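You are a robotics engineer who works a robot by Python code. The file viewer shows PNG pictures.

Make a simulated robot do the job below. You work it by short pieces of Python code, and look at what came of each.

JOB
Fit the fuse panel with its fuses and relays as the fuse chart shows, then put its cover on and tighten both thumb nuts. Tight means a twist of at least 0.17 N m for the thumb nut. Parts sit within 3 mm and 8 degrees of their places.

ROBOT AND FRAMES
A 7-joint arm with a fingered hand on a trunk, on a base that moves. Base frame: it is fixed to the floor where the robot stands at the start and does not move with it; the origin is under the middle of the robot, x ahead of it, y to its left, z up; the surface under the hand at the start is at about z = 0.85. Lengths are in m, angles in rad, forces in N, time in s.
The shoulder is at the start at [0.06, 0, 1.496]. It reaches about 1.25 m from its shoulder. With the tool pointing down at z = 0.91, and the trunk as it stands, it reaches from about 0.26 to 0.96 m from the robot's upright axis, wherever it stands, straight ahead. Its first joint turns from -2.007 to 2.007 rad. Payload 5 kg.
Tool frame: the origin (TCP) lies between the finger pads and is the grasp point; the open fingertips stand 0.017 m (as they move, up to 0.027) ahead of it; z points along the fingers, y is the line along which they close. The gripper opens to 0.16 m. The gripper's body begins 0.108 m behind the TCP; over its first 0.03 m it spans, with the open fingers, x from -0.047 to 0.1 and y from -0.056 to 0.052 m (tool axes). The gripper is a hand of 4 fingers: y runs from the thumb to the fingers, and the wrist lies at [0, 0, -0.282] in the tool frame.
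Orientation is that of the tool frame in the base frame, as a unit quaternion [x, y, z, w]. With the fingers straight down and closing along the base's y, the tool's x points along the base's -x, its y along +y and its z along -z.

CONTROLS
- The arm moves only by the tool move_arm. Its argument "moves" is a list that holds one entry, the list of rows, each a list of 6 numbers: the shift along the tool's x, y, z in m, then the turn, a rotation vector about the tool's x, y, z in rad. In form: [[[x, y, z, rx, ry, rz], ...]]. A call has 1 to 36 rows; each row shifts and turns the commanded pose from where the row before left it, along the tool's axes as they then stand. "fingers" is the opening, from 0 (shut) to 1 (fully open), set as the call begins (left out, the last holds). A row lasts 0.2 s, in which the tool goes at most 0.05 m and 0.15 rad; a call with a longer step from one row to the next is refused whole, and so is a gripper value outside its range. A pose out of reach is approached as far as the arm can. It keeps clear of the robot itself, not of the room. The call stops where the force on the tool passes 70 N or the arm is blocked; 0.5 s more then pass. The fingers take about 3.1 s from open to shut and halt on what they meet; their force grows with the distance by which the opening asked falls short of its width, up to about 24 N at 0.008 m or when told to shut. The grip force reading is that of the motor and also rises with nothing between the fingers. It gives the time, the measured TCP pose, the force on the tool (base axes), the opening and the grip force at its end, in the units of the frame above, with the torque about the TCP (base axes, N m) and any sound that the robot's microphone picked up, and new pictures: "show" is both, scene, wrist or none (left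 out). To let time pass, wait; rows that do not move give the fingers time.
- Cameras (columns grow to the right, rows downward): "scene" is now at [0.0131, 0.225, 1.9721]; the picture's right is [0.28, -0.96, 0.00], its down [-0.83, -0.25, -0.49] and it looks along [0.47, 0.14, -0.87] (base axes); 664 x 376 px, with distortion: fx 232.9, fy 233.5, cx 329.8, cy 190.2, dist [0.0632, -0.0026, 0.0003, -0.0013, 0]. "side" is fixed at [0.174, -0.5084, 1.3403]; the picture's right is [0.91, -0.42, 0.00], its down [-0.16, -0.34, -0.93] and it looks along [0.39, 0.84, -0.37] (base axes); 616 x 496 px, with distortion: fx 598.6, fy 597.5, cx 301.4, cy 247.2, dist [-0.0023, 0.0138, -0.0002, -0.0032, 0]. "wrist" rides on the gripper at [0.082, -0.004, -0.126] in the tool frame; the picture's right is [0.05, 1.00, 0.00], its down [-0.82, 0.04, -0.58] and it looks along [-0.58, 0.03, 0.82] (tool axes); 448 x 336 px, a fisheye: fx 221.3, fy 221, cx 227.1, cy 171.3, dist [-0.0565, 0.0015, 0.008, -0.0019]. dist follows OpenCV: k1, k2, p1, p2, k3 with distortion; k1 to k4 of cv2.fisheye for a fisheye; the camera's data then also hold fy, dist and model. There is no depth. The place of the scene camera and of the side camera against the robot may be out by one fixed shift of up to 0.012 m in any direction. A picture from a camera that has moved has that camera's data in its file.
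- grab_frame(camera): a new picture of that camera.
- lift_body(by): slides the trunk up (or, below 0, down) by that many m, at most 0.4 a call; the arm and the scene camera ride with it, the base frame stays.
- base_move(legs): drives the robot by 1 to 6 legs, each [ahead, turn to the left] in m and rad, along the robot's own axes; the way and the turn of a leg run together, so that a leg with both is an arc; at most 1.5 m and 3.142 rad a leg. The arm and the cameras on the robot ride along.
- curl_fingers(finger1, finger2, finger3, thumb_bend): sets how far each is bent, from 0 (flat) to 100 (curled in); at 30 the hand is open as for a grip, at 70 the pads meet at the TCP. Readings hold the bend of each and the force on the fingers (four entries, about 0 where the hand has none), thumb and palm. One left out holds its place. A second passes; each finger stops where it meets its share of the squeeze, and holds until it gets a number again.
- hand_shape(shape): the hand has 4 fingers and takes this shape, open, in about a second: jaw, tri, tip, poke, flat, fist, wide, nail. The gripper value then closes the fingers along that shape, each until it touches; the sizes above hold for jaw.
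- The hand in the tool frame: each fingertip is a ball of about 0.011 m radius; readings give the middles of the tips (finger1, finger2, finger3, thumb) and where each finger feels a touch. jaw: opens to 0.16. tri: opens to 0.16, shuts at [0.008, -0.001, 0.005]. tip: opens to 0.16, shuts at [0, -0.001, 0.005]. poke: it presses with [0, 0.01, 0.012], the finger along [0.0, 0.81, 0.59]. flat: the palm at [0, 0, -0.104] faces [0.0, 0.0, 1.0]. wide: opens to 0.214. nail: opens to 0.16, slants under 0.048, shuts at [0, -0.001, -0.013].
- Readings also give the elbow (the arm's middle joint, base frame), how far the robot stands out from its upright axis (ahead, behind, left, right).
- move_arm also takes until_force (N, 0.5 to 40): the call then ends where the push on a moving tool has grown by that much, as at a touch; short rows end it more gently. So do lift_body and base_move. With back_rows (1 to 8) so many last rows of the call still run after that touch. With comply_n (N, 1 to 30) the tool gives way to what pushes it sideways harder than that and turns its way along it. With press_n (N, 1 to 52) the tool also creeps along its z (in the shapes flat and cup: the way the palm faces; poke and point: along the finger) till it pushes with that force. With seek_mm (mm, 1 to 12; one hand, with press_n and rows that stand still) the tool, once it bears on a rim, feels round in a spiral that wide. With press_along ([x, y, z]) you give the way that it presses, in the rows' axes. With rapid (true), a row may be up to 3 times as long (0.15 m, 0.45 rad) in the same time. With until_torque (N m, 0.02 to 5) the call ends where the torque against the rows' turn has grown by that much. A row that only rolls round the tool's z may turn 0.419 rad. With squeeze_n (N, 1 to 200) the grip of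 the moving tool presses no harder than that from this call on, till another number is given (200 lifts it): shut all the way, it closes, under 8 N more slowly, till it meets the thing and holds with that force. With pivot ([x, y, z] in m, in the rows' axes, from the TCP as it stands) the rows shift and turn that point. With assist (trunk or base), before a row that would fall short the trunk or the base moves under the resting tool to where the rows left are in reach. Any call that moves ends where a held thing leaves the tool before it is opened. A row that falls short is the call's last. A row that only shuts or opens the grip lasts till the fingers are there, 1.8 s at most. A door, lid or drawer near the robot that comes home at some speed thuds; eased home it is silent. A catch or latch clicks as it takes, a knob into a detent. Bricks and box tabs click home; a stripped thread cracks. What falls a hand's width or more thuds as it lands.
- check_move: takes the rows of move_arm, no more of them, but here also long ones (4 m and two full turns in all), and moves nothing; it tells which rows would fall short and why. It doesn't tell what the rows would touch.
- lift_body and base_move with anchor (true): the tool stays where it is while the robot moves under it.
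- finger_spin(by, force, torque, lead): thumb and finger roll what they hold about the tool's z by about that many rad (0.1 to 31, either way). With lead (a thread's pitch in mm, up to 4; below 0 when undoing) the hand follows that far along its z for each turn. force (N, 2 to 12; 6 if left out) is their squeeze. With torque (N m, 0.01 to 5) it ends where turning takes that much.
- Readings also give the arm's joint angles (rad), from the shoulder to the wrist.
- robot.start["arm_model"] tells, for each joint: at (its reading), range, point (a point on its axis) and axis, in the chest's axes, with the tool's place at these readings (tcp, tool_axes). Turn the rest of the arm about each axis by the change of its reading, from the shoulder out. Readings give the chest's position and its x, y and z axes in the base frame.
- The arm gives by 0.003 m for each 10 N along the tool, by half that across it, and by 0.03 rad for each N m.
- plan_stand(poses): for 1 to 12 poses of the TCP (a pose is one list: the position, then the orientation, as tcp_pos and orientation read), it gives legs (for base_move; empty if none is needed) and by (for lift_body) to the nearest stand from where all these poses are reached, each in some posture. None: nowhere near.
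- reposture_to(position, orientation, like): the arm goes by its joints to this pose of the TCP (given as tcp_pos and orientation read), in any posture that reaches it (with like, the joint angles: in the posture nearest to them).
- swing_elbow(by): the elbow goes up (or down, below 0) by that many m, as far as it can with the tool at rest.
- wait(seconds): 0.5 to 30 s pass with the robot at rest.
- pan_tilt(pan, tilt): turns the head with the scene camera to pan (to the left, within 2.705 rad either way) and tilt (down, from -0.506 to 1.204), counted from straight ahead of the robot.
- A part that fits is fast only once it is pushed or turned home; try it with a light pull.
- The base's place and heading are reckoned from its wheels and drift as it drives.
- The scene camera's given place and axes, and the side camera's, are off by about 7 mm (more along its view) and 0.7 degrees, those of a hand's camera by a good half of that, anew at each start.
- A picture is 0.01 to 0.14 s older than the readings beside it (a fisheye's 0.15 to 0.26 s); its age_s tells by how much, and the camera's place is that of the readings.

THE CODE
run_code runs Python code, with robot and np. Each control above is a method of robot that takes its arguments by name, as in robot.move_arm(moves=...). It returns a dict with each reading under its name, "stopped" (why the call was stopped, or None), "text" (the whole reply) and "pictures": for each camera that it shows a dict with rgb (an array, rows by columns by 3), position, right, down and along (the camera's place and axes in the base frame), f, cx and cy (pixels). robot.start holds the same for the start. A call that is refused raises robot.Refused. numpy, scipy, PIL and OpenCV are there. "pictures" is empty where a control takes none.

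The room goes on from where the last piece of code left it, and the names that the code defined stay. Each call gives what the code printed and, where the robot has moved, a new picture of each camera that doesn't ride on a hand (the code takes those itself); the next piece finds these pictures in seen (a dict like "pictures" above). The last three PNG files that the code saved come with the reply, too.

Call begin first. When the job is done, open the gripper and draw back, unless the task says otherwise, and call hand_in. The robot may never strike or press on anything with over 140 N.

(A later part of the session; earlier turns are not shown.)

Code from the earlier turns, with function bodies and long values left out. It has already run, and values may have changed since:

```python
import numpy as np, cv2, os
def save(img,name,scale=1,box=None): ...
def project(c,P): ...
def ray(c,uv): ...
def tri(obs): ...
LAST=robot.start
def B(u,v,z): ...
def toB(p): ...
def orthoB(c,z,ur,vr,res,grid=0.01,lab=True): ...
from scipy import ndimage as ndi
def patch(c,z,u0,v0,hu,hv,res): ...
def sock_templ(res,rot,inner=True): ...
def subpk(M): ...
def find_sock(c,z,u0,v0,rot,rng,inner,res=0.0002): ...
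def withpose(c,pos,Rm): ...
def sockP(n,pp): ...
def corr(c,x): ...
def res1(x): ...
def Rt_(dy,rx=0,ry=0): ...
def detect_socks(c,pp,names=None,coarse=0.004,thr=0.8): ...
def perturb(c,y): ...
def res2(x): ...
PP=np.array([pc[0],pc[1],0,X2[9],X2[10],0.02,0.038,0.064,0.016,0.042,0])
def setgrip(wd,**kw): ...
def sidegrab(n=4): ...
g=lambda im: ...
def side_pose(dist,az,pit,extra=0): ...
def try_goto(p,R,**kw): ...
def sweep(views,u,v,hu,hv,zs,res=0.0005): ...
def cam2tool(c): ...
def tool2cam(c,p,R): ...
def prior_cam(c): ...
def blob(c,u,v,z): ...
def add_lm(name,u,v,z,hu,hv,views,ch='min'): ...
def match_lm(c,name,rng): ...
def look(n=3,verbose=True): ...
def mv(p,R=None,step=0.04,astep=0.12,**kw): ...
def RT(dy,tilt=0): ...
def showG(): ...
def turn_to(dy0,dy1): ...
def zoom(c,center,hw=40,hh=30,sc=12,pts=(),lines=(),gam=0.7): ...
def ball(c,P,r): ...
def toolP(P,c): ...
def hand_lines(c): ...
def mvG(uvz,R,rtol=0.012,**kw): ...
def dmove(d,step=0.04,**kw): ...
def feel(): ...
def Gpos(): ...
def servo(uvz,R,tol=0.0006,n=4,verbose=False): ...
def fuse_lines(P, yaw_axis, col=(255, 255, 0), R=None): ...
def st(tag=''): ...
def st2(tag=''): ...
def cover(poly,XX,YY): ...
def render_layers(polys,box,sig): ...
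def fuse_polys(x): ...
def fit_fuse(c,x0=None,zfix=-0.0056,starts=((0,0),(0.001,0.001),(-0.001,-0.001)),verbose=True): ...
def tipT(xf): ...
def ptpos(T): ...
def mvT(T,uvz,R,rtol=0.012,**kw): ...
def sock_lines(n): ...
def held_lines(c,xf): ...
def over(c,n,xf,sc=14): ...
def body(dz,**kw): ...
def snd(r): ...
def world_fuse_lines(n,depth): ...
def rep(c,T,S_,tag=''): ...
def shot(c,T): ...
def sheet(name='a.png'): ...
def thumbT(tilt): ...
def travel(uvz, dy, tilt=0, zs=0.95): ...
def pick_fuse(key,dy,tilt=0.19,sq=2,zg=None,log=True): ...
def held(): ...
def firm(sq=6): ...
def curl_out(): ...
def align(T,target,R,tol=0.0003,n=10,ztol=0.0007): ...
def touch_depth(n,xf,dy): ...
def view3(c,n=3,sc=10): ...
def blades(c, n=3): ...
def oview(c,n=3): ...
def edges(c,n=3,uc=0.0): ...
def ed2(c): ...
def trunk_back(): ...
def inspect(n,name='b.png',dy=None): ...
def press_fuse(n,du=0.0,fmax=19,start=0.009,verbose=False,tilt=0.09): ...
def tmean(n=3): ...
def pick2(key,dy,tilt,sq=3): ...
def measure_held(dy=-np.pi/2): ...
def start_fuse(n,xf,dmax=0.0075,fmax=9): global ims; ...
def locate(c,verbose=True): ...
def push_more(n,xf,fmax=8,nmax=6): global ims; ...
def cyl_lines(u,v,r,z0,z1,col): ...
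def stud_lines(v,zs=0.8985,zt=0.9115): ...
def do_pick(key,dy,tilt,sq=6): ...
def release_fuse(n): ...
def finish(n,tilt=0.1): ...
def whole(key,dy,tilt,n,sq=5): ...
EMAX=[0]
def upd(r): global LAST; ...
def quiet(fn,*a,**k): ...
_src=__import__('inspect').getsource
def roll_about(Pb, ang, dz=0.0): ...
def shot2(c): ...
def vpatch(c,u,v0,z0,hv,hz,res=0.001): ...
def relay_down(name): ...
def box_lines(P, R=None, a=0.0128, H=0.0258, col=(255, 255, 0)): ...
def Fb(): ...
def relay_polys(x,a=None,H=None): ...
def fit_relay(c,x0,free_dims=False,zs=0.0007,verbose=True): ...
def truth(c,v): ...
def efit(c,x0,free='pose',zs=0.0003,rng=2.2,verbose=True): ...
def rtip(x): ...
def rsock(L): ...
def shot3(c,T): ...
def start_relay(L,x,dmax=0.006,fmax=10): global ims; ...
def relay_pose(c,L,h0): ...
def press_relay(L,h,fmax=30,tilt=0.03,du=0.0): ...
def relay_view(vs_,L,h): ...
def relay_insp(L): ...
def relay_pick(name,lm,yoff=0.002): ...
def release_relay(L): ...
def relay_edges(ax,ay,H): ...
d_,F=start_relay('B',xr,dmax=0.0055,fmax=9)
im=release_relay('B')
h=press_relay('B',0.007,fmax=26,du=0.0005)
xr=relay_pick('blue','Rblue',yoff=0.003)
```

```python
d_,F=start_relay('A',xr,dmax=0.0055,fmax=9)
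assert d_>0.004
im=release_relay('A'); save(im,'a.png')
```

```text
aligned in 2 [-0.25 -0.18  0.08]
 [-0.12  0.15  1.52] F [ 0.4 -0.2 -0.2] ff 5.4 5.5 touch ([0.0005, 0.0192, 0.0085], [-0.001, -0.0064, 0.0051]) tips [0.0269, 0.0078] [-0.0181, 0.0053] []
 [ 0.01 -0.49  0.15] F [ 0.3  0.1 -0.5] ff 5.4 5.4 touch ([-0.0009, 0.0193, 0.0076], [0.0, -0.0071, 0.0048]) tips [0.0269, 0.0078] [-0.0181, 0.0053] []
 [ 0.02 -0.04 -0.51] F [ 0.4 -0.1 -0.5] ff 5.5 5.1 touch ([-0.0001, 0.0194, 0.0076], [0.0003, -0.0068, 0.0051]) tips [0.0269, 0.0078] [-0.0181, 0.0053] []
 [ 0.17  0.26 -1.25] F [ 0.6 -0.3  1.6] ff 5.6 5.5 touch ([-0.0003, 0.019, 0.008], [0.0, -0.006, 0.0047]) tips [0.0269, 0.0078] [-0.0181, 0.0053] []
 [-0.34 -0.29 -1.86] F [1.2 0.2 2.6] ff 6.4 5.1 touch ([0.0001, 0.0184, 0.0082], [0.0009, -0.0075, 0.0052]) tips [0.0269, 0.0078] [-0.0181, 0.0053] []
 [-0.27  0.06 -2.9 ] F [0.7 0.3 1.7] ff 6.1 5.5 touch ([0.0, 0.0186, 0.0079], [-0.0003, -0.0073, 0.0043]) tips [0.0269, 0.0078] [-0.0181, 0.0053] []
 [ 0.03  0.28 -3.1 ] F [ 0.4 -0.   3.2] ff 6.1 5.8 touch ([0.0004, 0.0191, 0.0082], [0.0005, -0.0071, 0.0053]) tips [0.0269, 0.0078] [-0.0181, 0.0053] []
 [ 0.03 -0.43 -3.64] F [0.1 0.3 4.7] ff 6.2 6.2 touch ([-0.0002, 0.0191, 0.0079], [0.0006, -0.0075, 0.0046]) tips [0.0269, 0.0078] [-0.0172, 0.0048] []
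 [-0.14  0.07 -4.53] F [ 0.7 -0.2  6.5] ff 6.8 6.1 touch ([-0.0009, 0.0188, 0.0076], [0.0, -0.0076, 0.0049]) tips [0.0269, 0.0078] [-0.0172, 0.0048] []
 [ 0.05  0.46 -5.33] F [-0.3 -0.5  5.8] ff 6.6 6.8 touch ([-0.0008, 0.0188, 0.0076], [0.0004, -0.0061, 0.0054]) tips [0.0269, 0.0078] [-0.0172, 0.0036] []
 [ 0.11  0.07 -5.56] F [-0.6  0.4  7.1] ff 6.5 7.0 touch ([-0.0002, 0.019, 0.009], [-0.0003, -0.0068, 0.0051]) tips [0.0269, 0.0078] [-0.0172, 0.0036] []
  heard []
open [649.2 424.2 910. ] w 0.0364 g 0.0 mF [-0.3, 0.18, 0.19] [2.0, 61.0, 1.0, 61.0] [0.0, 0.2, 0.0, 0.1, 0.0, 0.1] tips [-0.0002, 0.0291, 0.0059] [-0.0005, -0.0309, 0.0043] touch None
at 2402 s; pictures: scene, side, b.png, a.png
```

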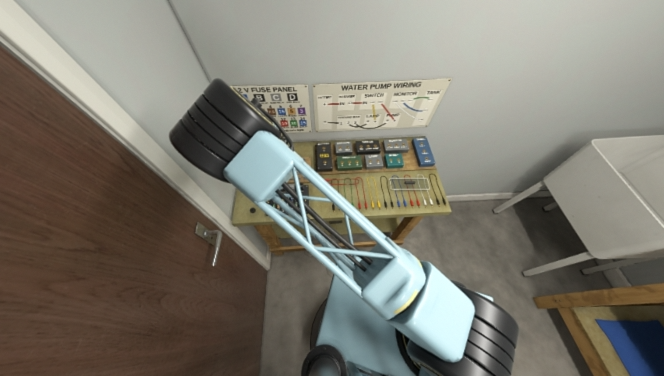

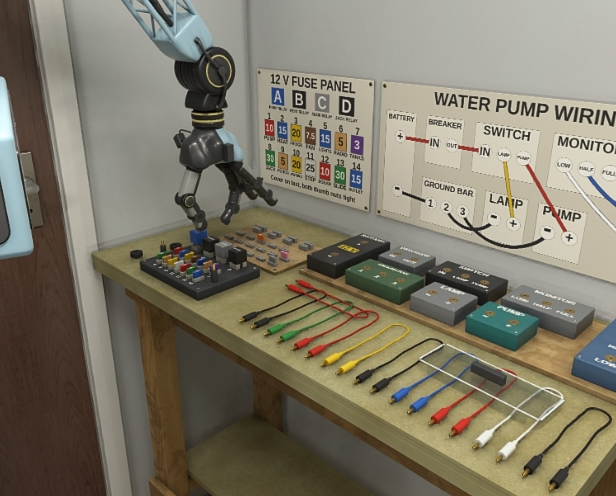

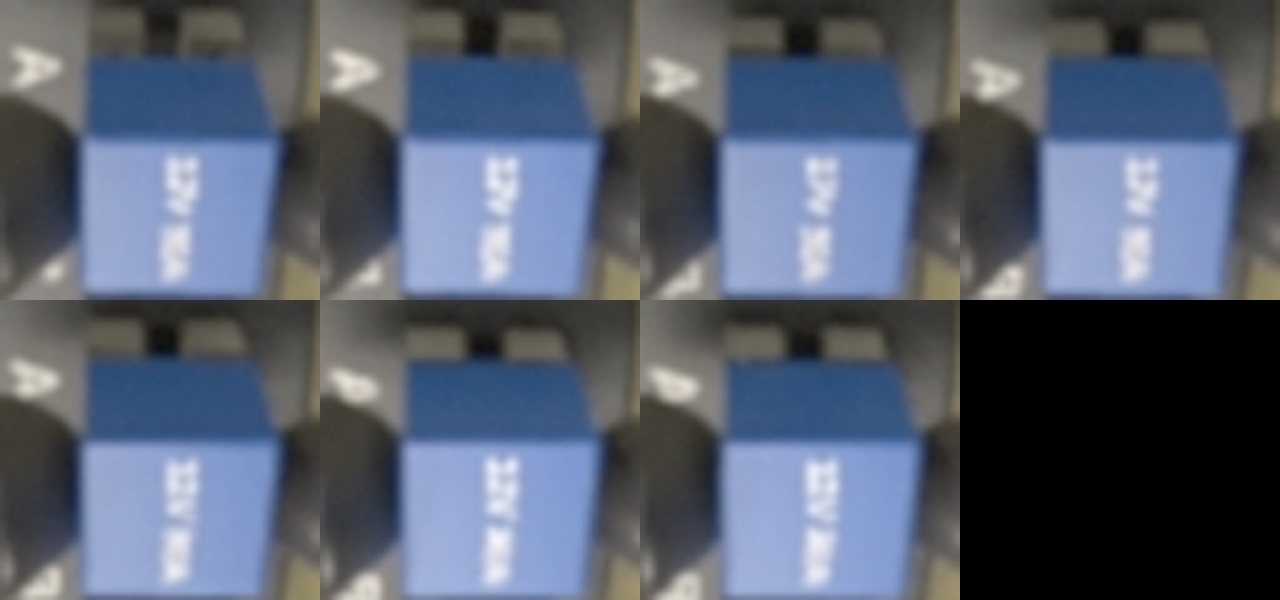

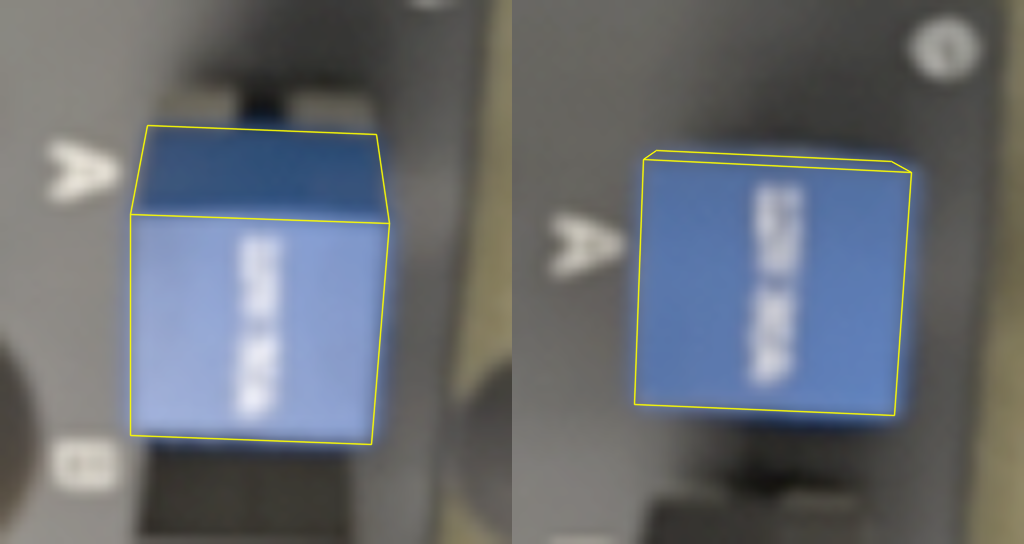

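```python
h=press_relay('A',0.007,fmax=26,du=0.0005); save(relay_insp('A'),'c.png')
upd(robot.hand_shape(shape='tip')) if Gpos()[2]>0.945 else None
setgrip(0.06)
PV=[]
for (u,v) in [(0.5825,0.20),(0.5825,0.26),(0.5825,0.32),(0.5825,0.38),(0.5825,0.44),(0.62,0.47),(0.55,0.42),(0.62,0.36),(0.55,0.28)]:
    travel((u,v,0.955),-np.pi/2); PV.append(look(4,True))
print(EMAX)
save(np.hstack([g(orthoB(PV[1],0.891,(0.53,0.69),(0.26,0.362),0.0002,0)),][::-1]+[]),'b.png')
save(np.hstack([g(orthoB(PV[3],0.891,(0.53,0.69),(0.36,0.47),0.0002,0)),g(orthoB(PV[1],0.891,(0.53,0.69),(0.25,0.36),0.0002,0))]),'b.png')
save(g(orthoB(PV[4],0.861,(0.52,0.70),(0.42,0.57),0.0002,0.01)),'a.png')
```

```text
aligned in 1 [-0.68 -0.17  0.21]
  press 9.7:-0.1 8.4:0.1 6.8:0.2 5.8:1.1(y-21) 5.5:2.3(y-21) 5.7:5.8(y-21) 5.3:7.1(y-22) 5.1:9.5(y-21) 4.8:11.9(y-21) 3.7:12.4(y-21) 3.6:13.9(y-20) 1.1:12.4(y-20) -0.2:13.2*(y-21) -0.8:15.4(y-20) -0.4:17.0(y-21) -0.6:19.7(y-21) -0.9:21.7(y-22) -1.1:24.4(y-22) -1.2:26.6(y-20)
  heard ['heard: snap'] ff [0.0, 0.1, 0.0, 0.0, 26.7, 0.1] touch [None, None, None, [0.0006, -0.0205, -0.0021]] [-0.0006, -0.0202, -0.0151]
  loc n=7 med=0.09 shift [-0.2  0.1  0.3  0.2 -0.  -1.3]
  loc n=15 med=0.13 shift [-0.2  0.4  0.1  0.2 -0.7 -2.5]
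  loc n=25 med=0.12 shift [ 0.8 -0.1 -0.2 -0.4  0.  -2.1]
  loc n=21 med=0.13 shift [ 1.3 -0.7  0.9  0.1 -1.  -1. ]
  loc n=19 med=0.10 shift [ 0.7  0.5  0.  -0.3 -0.4  0.6]
  loc n=10 med=0.09 shift [ 0.8 -0.2 -0.4  0.5 -0.3 -0.2]
  loc n=13 med=0.11 shift [ 0.4  1.  -0.6  0.1 -0.2 -0.5]
  loc n=22 med=0.09 shift [ 0.3  0.3 -1.6 -0.  -0.7 -1.2]
  loc n=17 med=0.12 shift [-0.4  0.6 -0.4 -0.   0.1 -1.5]
[np.float64(0.3816983408701709)]
at 2464 s; pictures: scene, side, c.png, b.png, a.png
```

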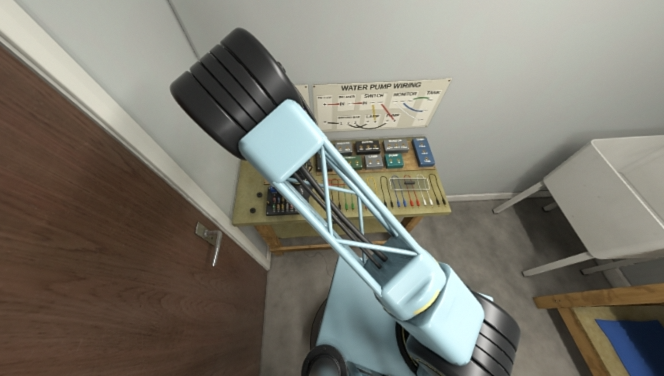

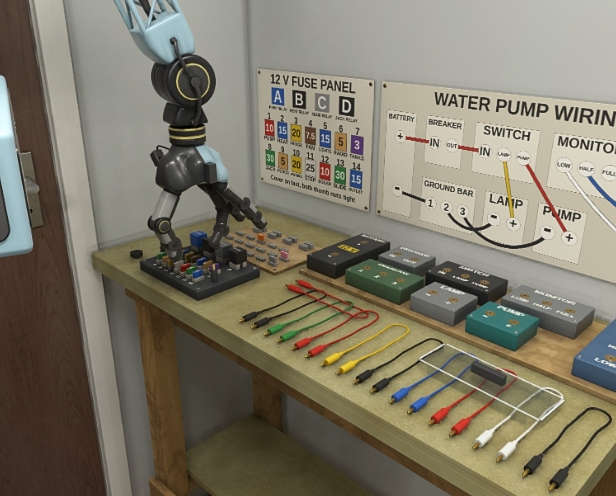

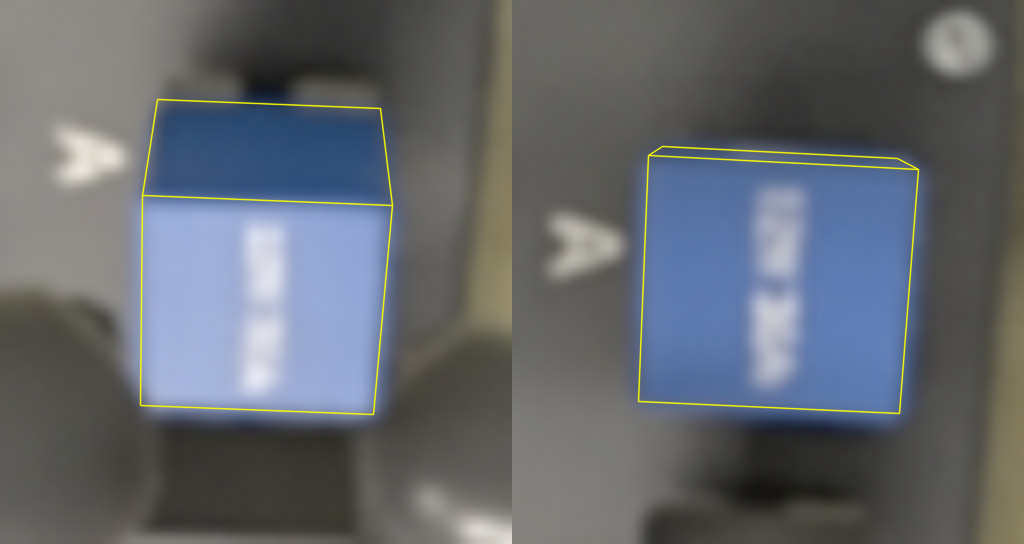

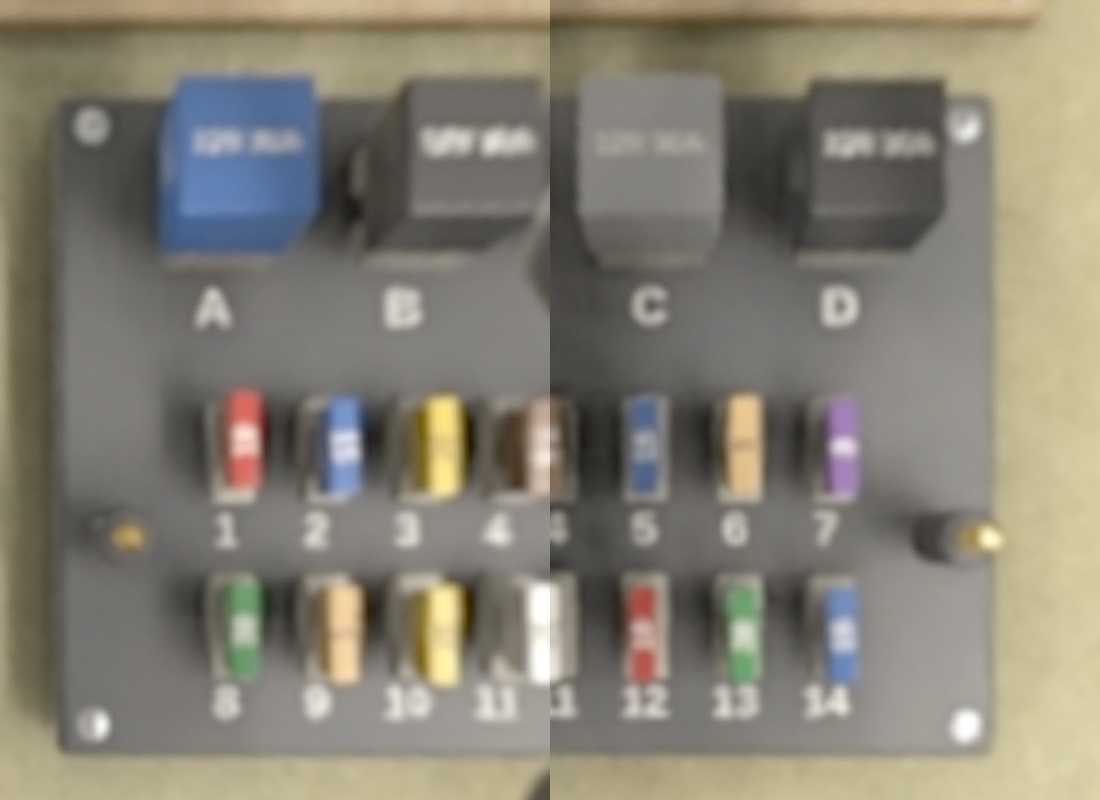

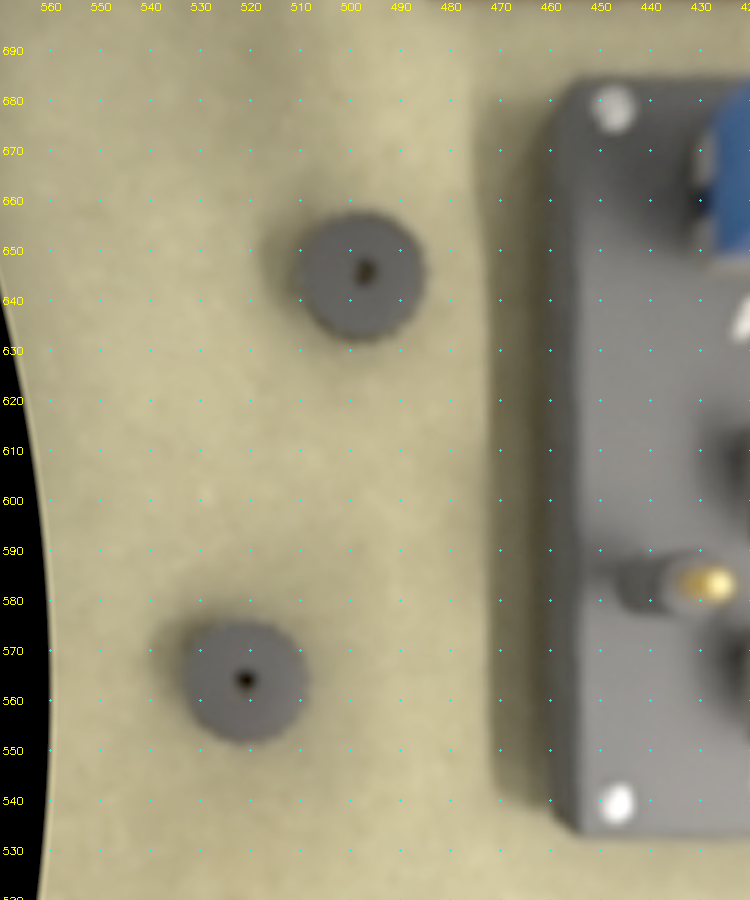

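```python
def vis_ok(c,P):
    uv=project(c,B(*P)); return 60<uv[0]<390 and 15<uv[1]<135
for n in range(1,15):
    S_=toB(sockP(n,PP)); vs_=[c for c in PV if vis_ok(c,(S_[0],S_[1],0.891))]
    # colour-edge based: position of top face centre in each view, then triangulate
    print(n,len(vs_),sweep(vs_,S_[0],S_[1],0.008,0.0032,np.arange(0.886,0.898,0.0003),0.0003),end=' | ')
print()
s=sidegrab(); save(s['rgb'] if isinstance(s,dict) else s,'c.png',6,(250,60,385,215))
ims=[]
for sg in (1,-1):
    row=[]
    for c in PV:
        P=(0.5825,0.3612+sg*0.083,0.90); uv=project(c,B(*P))
        if 40<uv[0]<400 and 22<uv[1]<150 and len(row)<4:
            row.append(zoom(c,uv,16,20,10,lines=cyl_lines(P[0],P[1],0.005,0.8718,0.8955,(0,255,255))+cyl_lines(P[0],P[1],0.002,0.8955,0.908,(255,0,0))))
    while len(row)<4: row.append(row[0]*0)
    ims.append(np.hstack(row))
save(np.vstack(ims),'a.png')
save(np.hstack([zoom(c,project(c,B(0.645,0.497,0.858)),24,24,10) for c in (PV[4],PV[5],PV[6])]),'b.png')
```

```text
1 4 (np.float64(0.8902), np.float32(0.94)) | 2 3 (np.float64(0.8887), np.float32(0.87)) | 3 4 (np.float64(0.8902), np.float32(0.91)) | 4 4 (np.float64(0.8902), np.float32(0.84)) | 5 3 (np.float64(0.8896), np.float32(0.9)) | 6 3 (np.float64(0.8896), np.float32(0.92)) | 7 3 (np.float64(0.8908), np.float32(0.97)) | 8 3 (np.float64(0.8899), np.float32(0.88)) | 9 3 (np.float64(0.8878), np.float32(0.9)) | 10 4 (np.float64(0.8899), np.float32(0.88)) | 11 3 (np.float64(0.8887), np.float32(0.89)) | 12 3 (np.float64(0.8887), np.float32(0.79)) | 13 3 (np.float64(0.8899), np.float32(0.86)) | 14 2 (np.float64(0.8908), np.float32(0.97)) |
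at 2464 s; pictures: c.png, a.png, b.png
```

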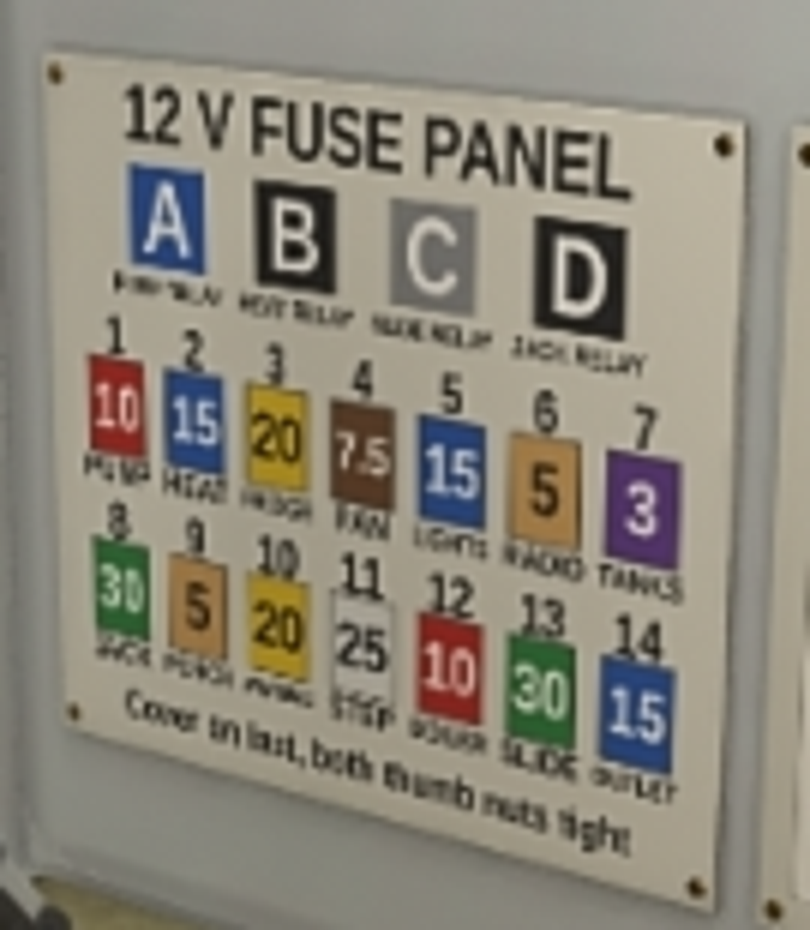

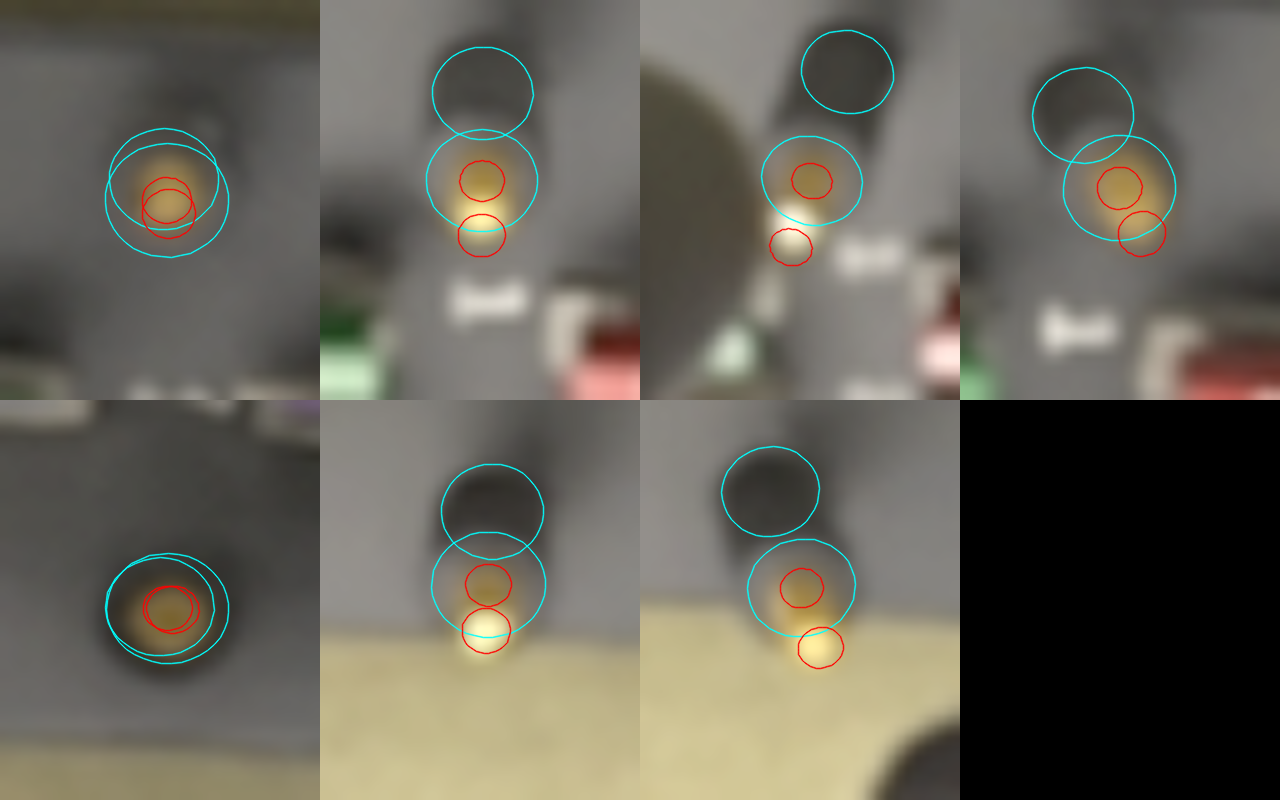

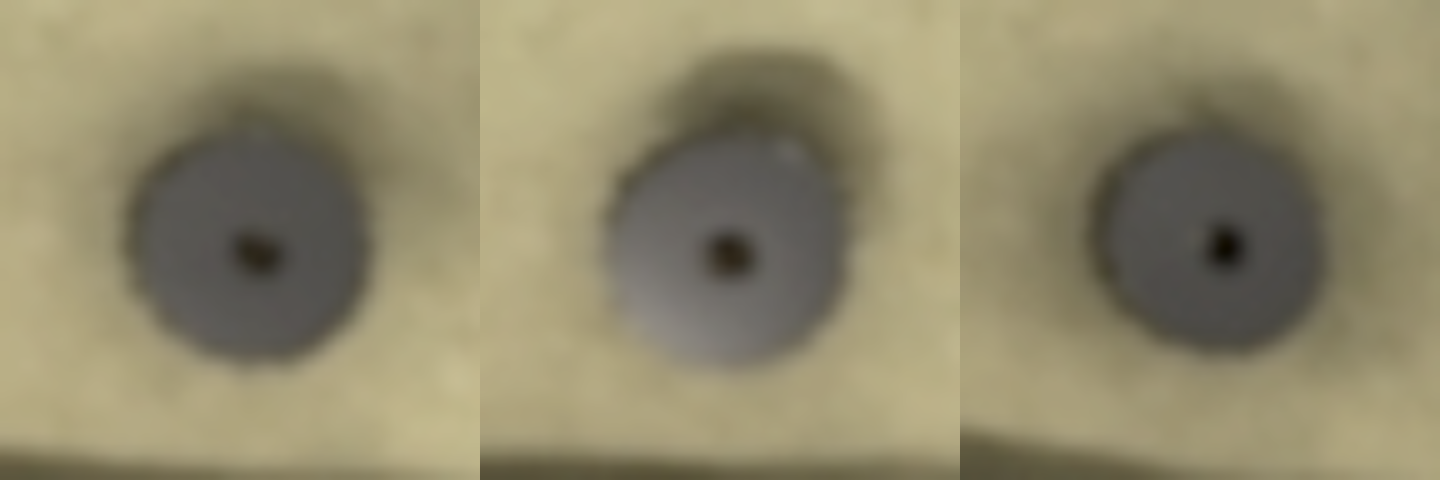

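```python
print(_src(tri))
def blob(c,P,hw,fn):
    uv=project(c,B(*P)); u0,v0=int(round(uv[0]))-hw,int(round(uv[1]))-hw
    I=cv2.resize(c['rgb'][v0:v0+2*hw+1,u0:u0+2*hw+1].astype(np.float32),None,fx=5,fy=5,interpolation=cv2.INTER_CUBIC)
    w=fn(I); w=np.clip(w-(w.max()*0.6+np.median(w)*0.4),0,None); lab,n=ndi.label(w>0); k=lab.flat[w.argmax()]; w=w*(lab==k)
    yy,xx=np.mgrid[:w.shape[0],:w.shape[1]]; return np.array([u0+((w*xx).sum()/w.sum()+0.5)/5-0.5,v0+((w*yy).sum()/w.sum()+0.5)/5-0.5])
def triB(cs,uvs):
    A=np.zeros((3,3)); b=np.zeros(3)
    for c,uv in zip(cs,uvs):
        d=ray(c,np.array([uv]))[0]; d=d/np.linalg.norm(d); M=np.eye(3)-np.outer(d,d); A+=M; b+=M@np.array(c['position'])
    P=np.linalg.solve(A,b); return toB(P),[round(float(np.linalg.norm(project(c,P)-uv)),2) for c,uv in zip(cs,uvs)]
def okv(c,P): uv=project(c,B(*P)); return 40<uv[0]<400 and 12<uv[1]<150
NUT={}
for nm,P in [('far',(0.645,0.497,0.861)),('near',(0.564,0.521,0.861))]:
    cs=[c for c in PV if okv(c,P)]; uvs=[blob(c,P,6,lambda I:-I.mean(2)) for c in cs]; r=triB(cs,uvs); NUT[nm]=r[0]; print(nm,r)
for nm,P in [('L',(0.5825,0.4452,0.906)),('R',(0.5825,0.2772,0.906))]:
    cs=[c for c in PV if okv(c,P)]; uvs=[blob(c,P,4,lambda I:I[...,0]+I[...,1]-I[...,2]*0.7) for c in cs]; r=triB(cs,uvs); print(nm,r)
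QV=[]
travel((0.62,0.05,1.0),-np.pi/2,zs=1.0)
for (u,v,z) in [(0.66,-0.18,0.99),(0.66,-0.26,0.98),(0.66,-0.36,0.98)]:
    travel((u,v,z),-np.pi/2,zs=z); QV.append(look(5,False))
save(QV[0]['rgb'],'a.png',2.5); save(QV[1]['rgb'],'b.png',2.5); save(QV[2]['rgb'],'c.png',2.5)
```

```text
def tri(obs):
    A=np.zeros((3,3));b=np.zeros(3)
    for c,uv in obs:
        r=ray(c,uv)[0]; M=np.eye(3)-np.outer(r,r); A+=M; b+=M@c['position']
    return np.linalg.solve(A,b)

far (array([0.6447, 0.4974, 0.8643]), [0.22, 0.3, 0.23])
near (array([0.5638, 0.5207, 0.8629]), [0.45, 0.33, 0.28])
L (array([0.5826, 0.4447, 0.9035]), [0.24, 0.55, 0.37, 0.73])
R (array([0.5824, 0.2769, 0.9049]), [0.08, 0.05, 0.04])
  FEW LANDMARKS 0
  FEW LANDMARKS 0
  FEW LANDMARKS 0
at 2476 s; pictures: scene, side, a.png, b.png, c.png
```

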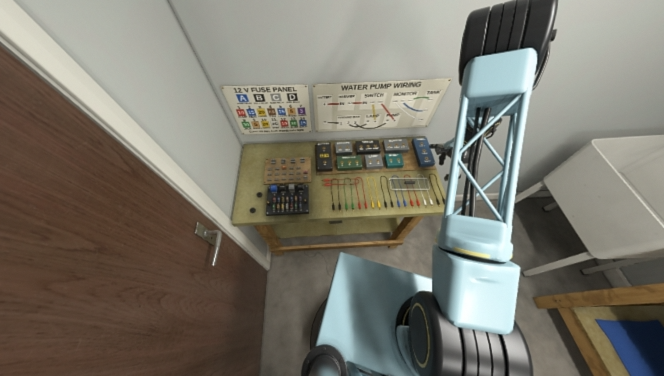

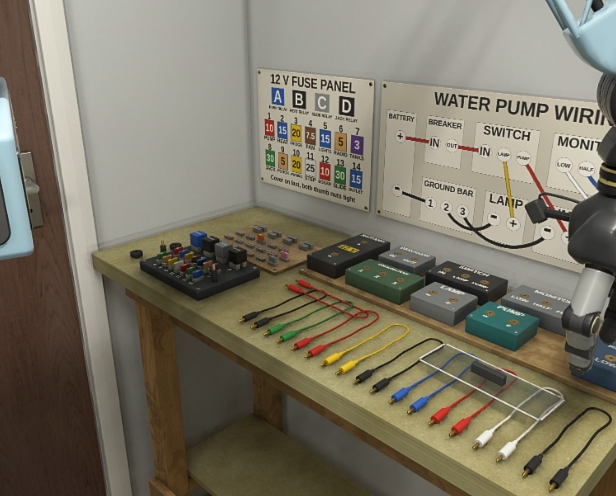

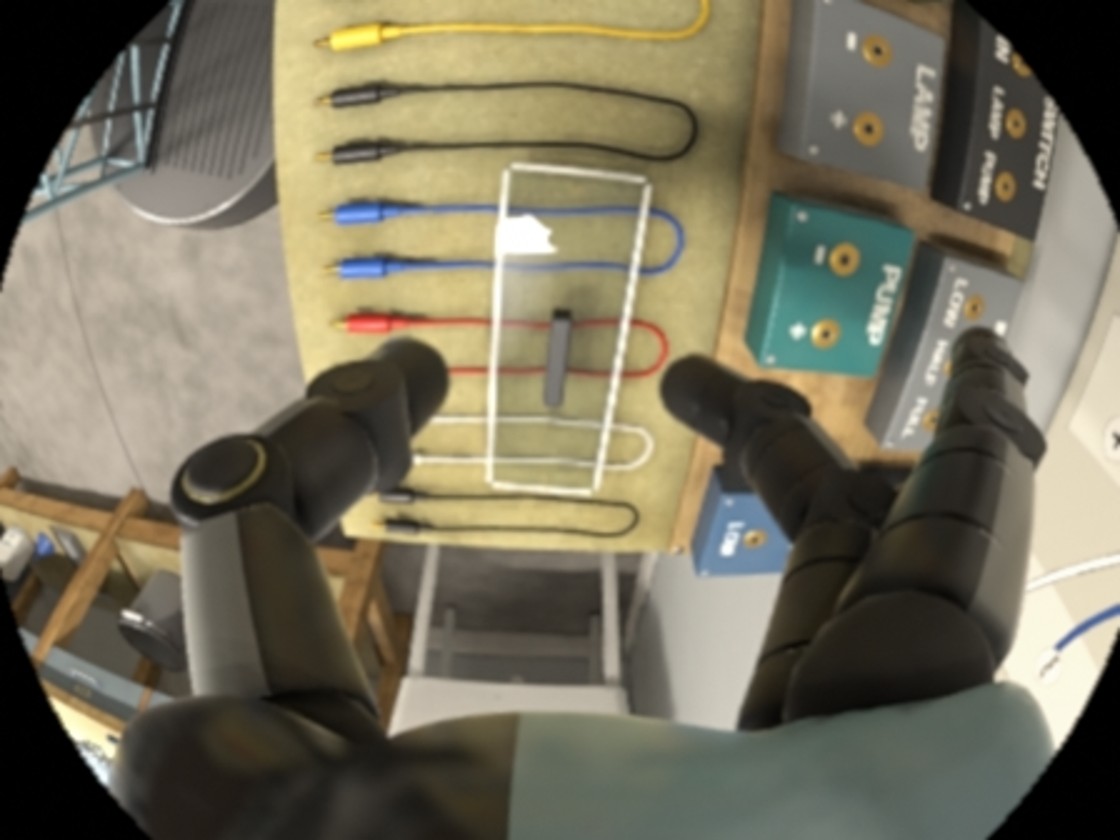

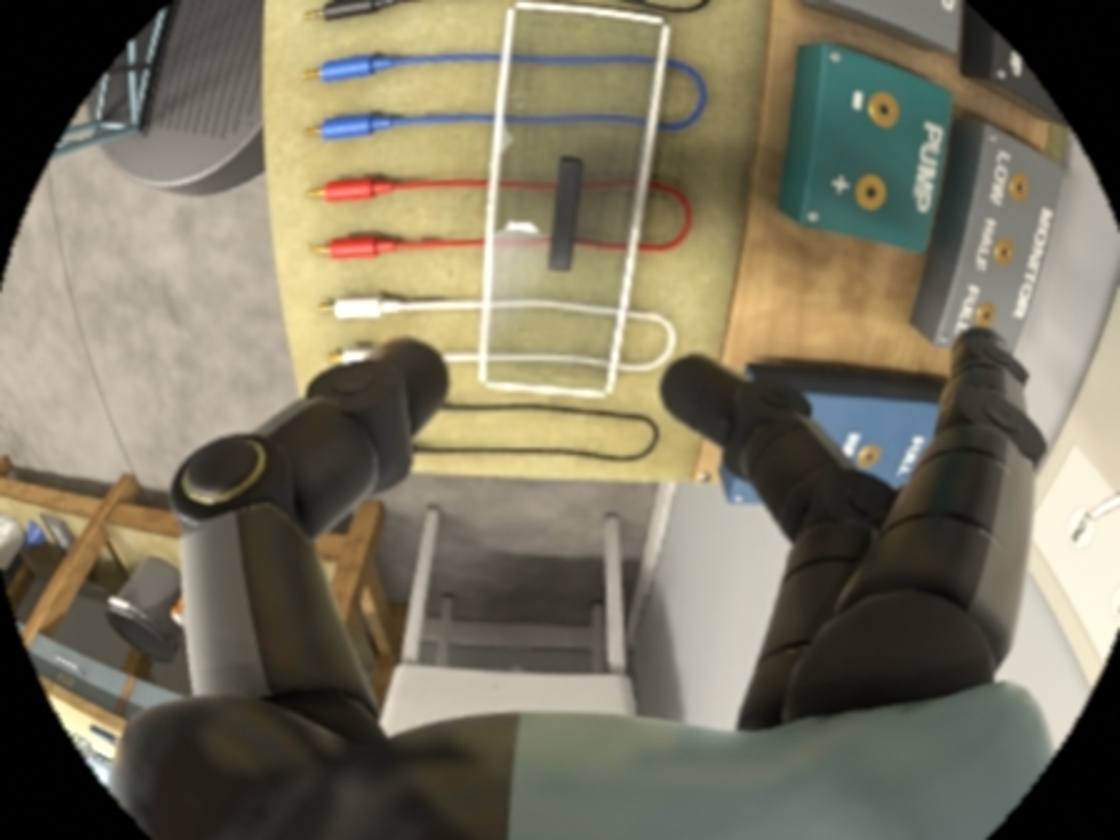

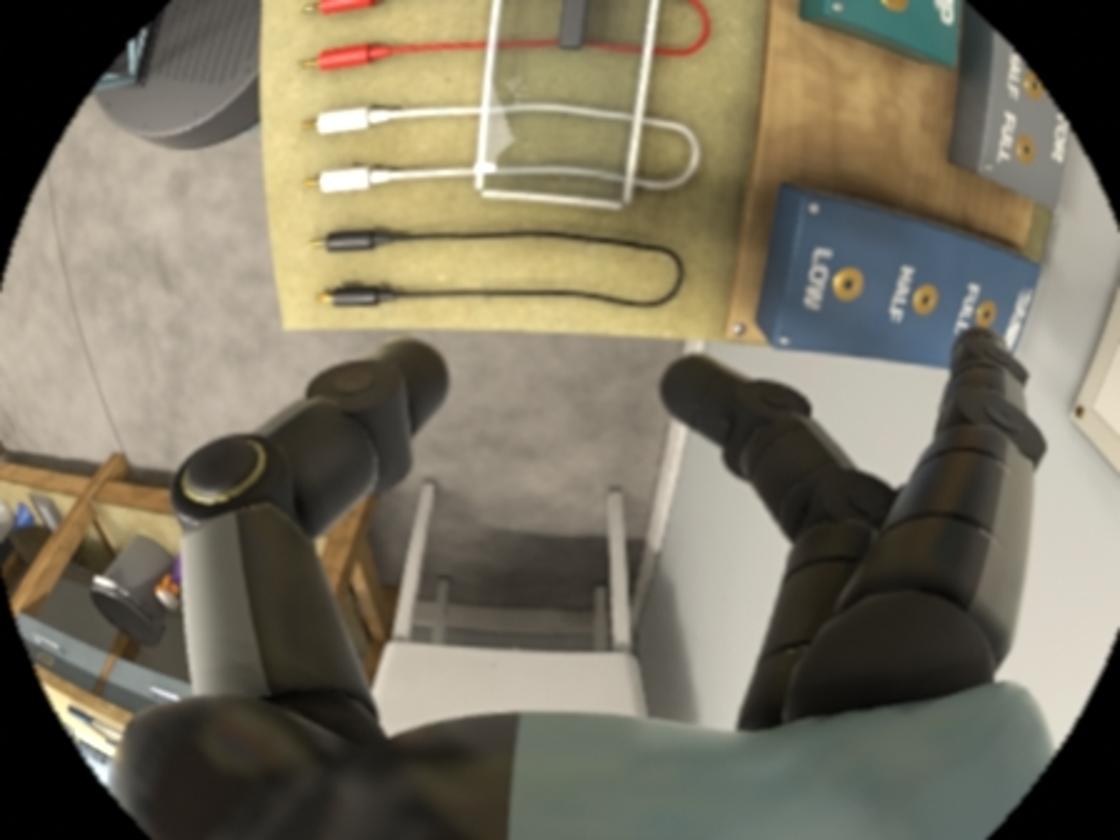

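```python
for (u,v,z) in [(0.665,-0.385,0.925),(0.665,-0.33,0.925),(0.665,-0.28,0.93),(0.665,-0.215,0.93),(0.665,-0.16,0.925)]:
    travel((u,v,z),-np.pi/2,zs=z); QV.append(look(8,False))
print(sweep(QV[1:2]+QV[3:5]+QV[2:3],0.665,-0.315,0.04,0.008,np.arange(0.85,0.88,0.0005)))
save(np.vstack([g(orthoB(c,0.86,(0.615,0.715),(-0.34,-0.11),0.0002,0.01)) for c in (QV[1],QV[5])]),'a.png')
def stretch(im):
    im=im.astype(float); lo,hi=np.percentile(im,3),np.percentile(im,90); return ((im-lo)/(hi-lo)*255).clip(0,255).astype(np.uint8)
save(np.vstack([np.hstack([stretch(orthoB(c,0.86,(0.64,0.69),(vc-0.025,vc+0.025),0.00012,0)) for c in cs]) for cs,vc in [((QV[3],QV[4],QV[5]),-0.305),((QV[6],QV[7],QV[0]),-0.14)]]),'b.png')
```

```text
FEW LANDMARKS 0
  FEW LANDMARKS 0
  FEW LANDMARKS 0
  FEW LANDMARKS 0
  FEW LANDMARKS 0
(np.float64(0.855), np.float32(0.65))
at 2484 s; pictures: scene, side, a.png, b.png
```

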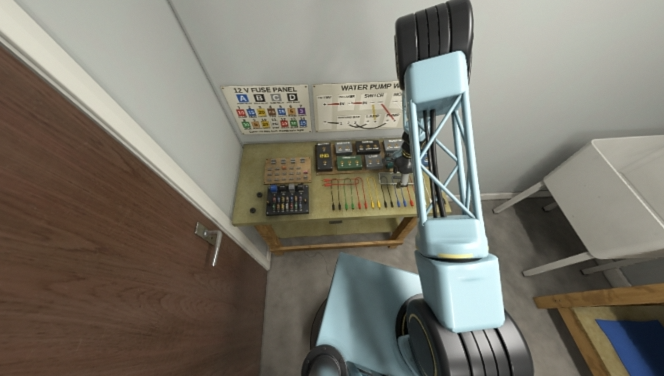

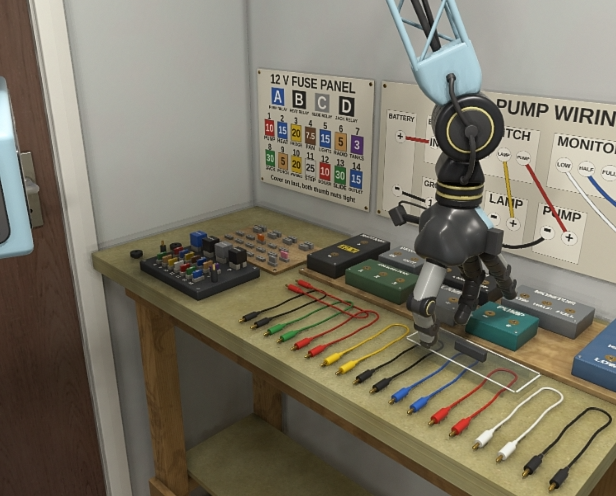

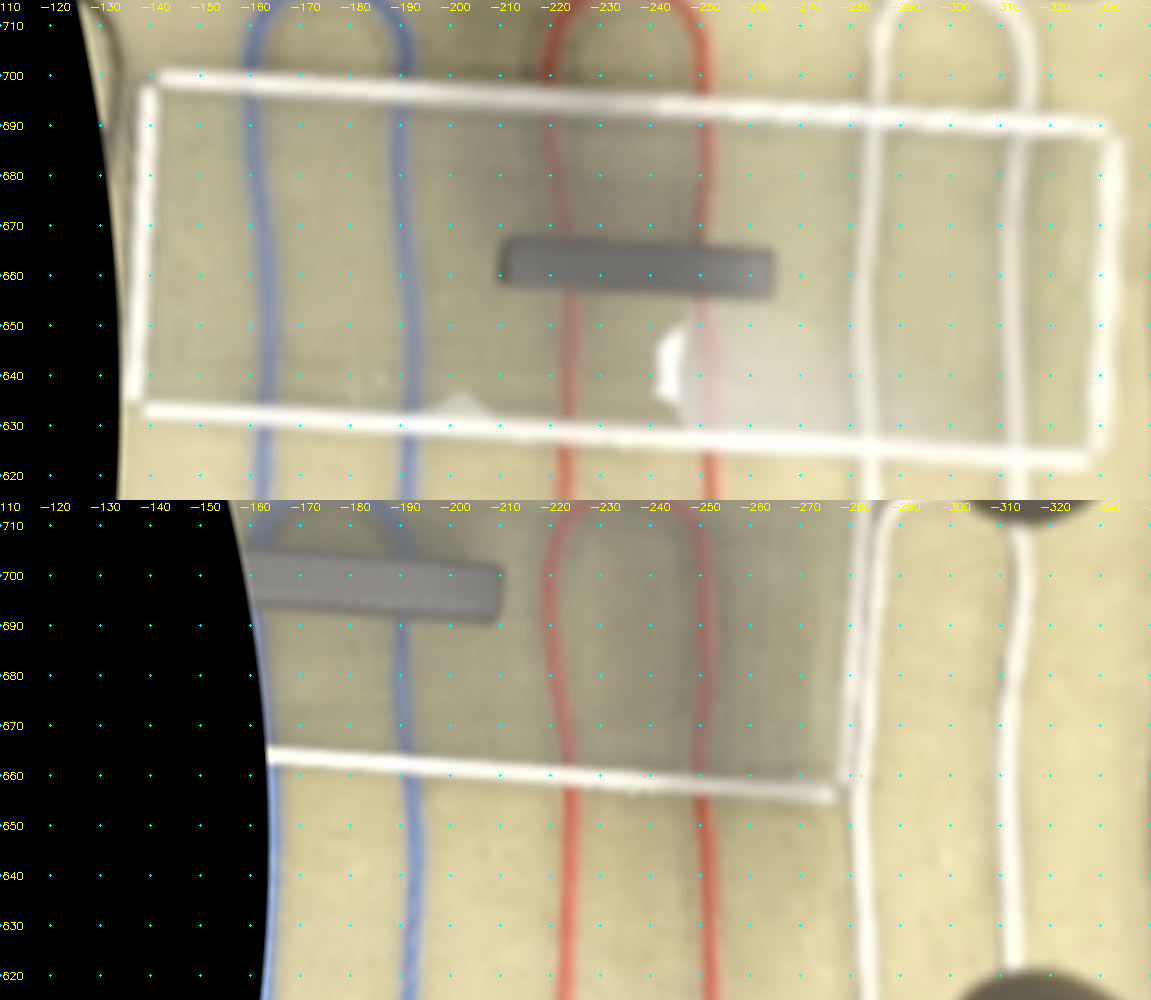

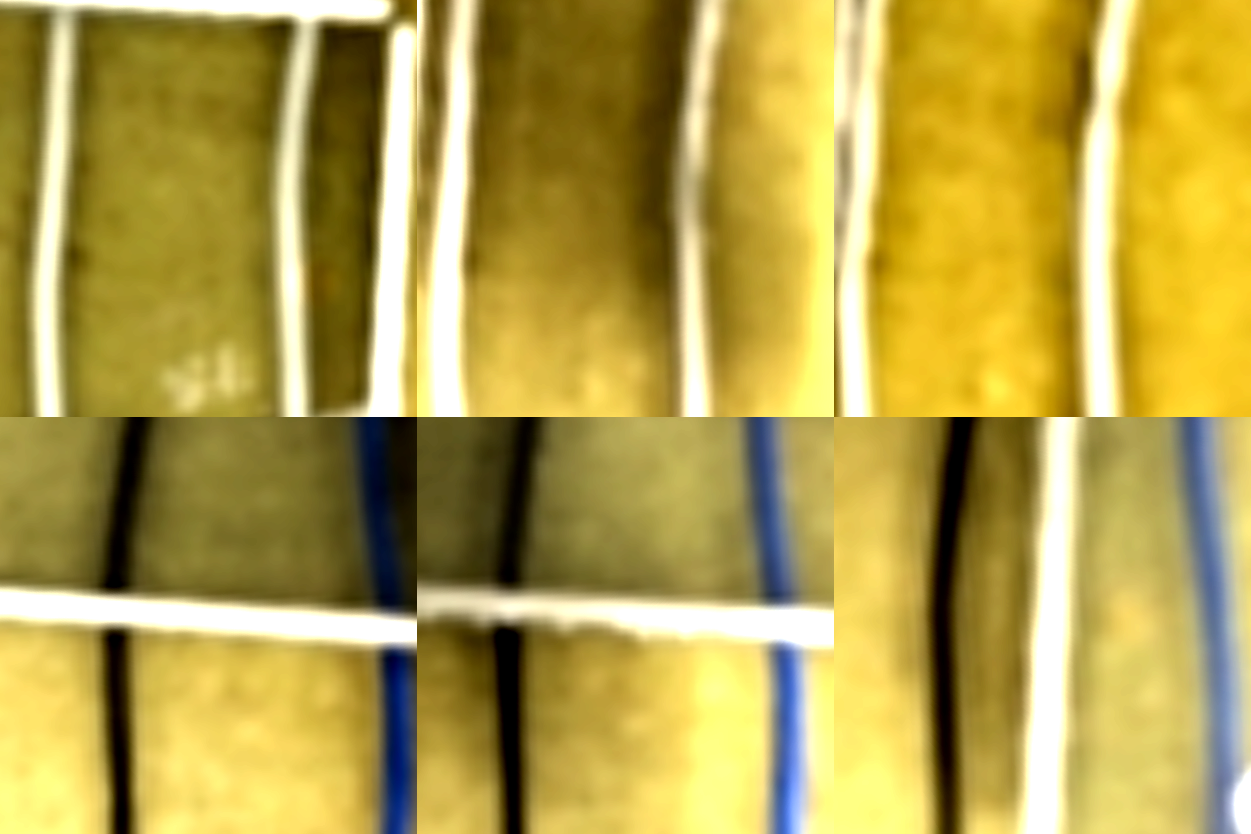

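```python
print([ (toB(c['tcp']).round(4).tolist()) for c in QV]); print(LAST['text'][-600:])
dmove((0,0,0.06),step=0.02); c=look(4,False)
save(np.vstack([np.hstack([QV[3]['rgb'],QV[4]['rgb']]),np.hstack([QV[5]['rgb'],c['rgb']])]),'a.png',1.5)
s=sidegrab(); save(s['rgb'] if isinstance(s,dict) else s,'c.png',4,(340,270,616,490))
```

```text
[[0.659, -0.1821, 0.9873], [0.6591, -0.2598, 0.9773], [0.6608, -0.3579, 0.9756], [0.6628, -0.3846, 0.9204], [0.6636, -0.3282, 0.9211], [0.6654, -0.2812, 0.9258], [0.6636, -0.2145, 0.9236], [0.6637, -0.1577, 0.9213]]
orce: 0.0
shape: tip
bend: [2.0, 55.0, 2.0, 55.0]
finger forces: [0.1, 0.0, 0.0, 0.1, 0.1, 0.1]
fingertips: [[0.0302, 0.1241, -0.0156], [0.0, 0.0403, 0.0058], [-0.0296, 0.1238, -0.0153], [0.0003, -0.0432, 0.004]]
joint angles: [-0.415, 1.007, -0.382, 1.857, 0.827, 0.443, -0.911]
elbow: [0.4703, 0.1658, 1.6043]
trunk travel left (down, up): [-0.728, 0.262]
robot x, y, heading: [-0.0006, 0.0005, -0.004]
stands out: [0.824, 0.31, 0.35, 0.35]
chest position: [-0.0004, -0.0002, 1.3736]
chest axes: [[1.0, 0.0001, -0.0001], [-0.0001, 1.0, -0.0002], [0.0001, 0.0002, 1.0]]
head pan, tilt: [0.29, 1.054]
  FEW LANDMARKS 0
at 2485 s; pictures: scene, side, a.png, c.png
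```

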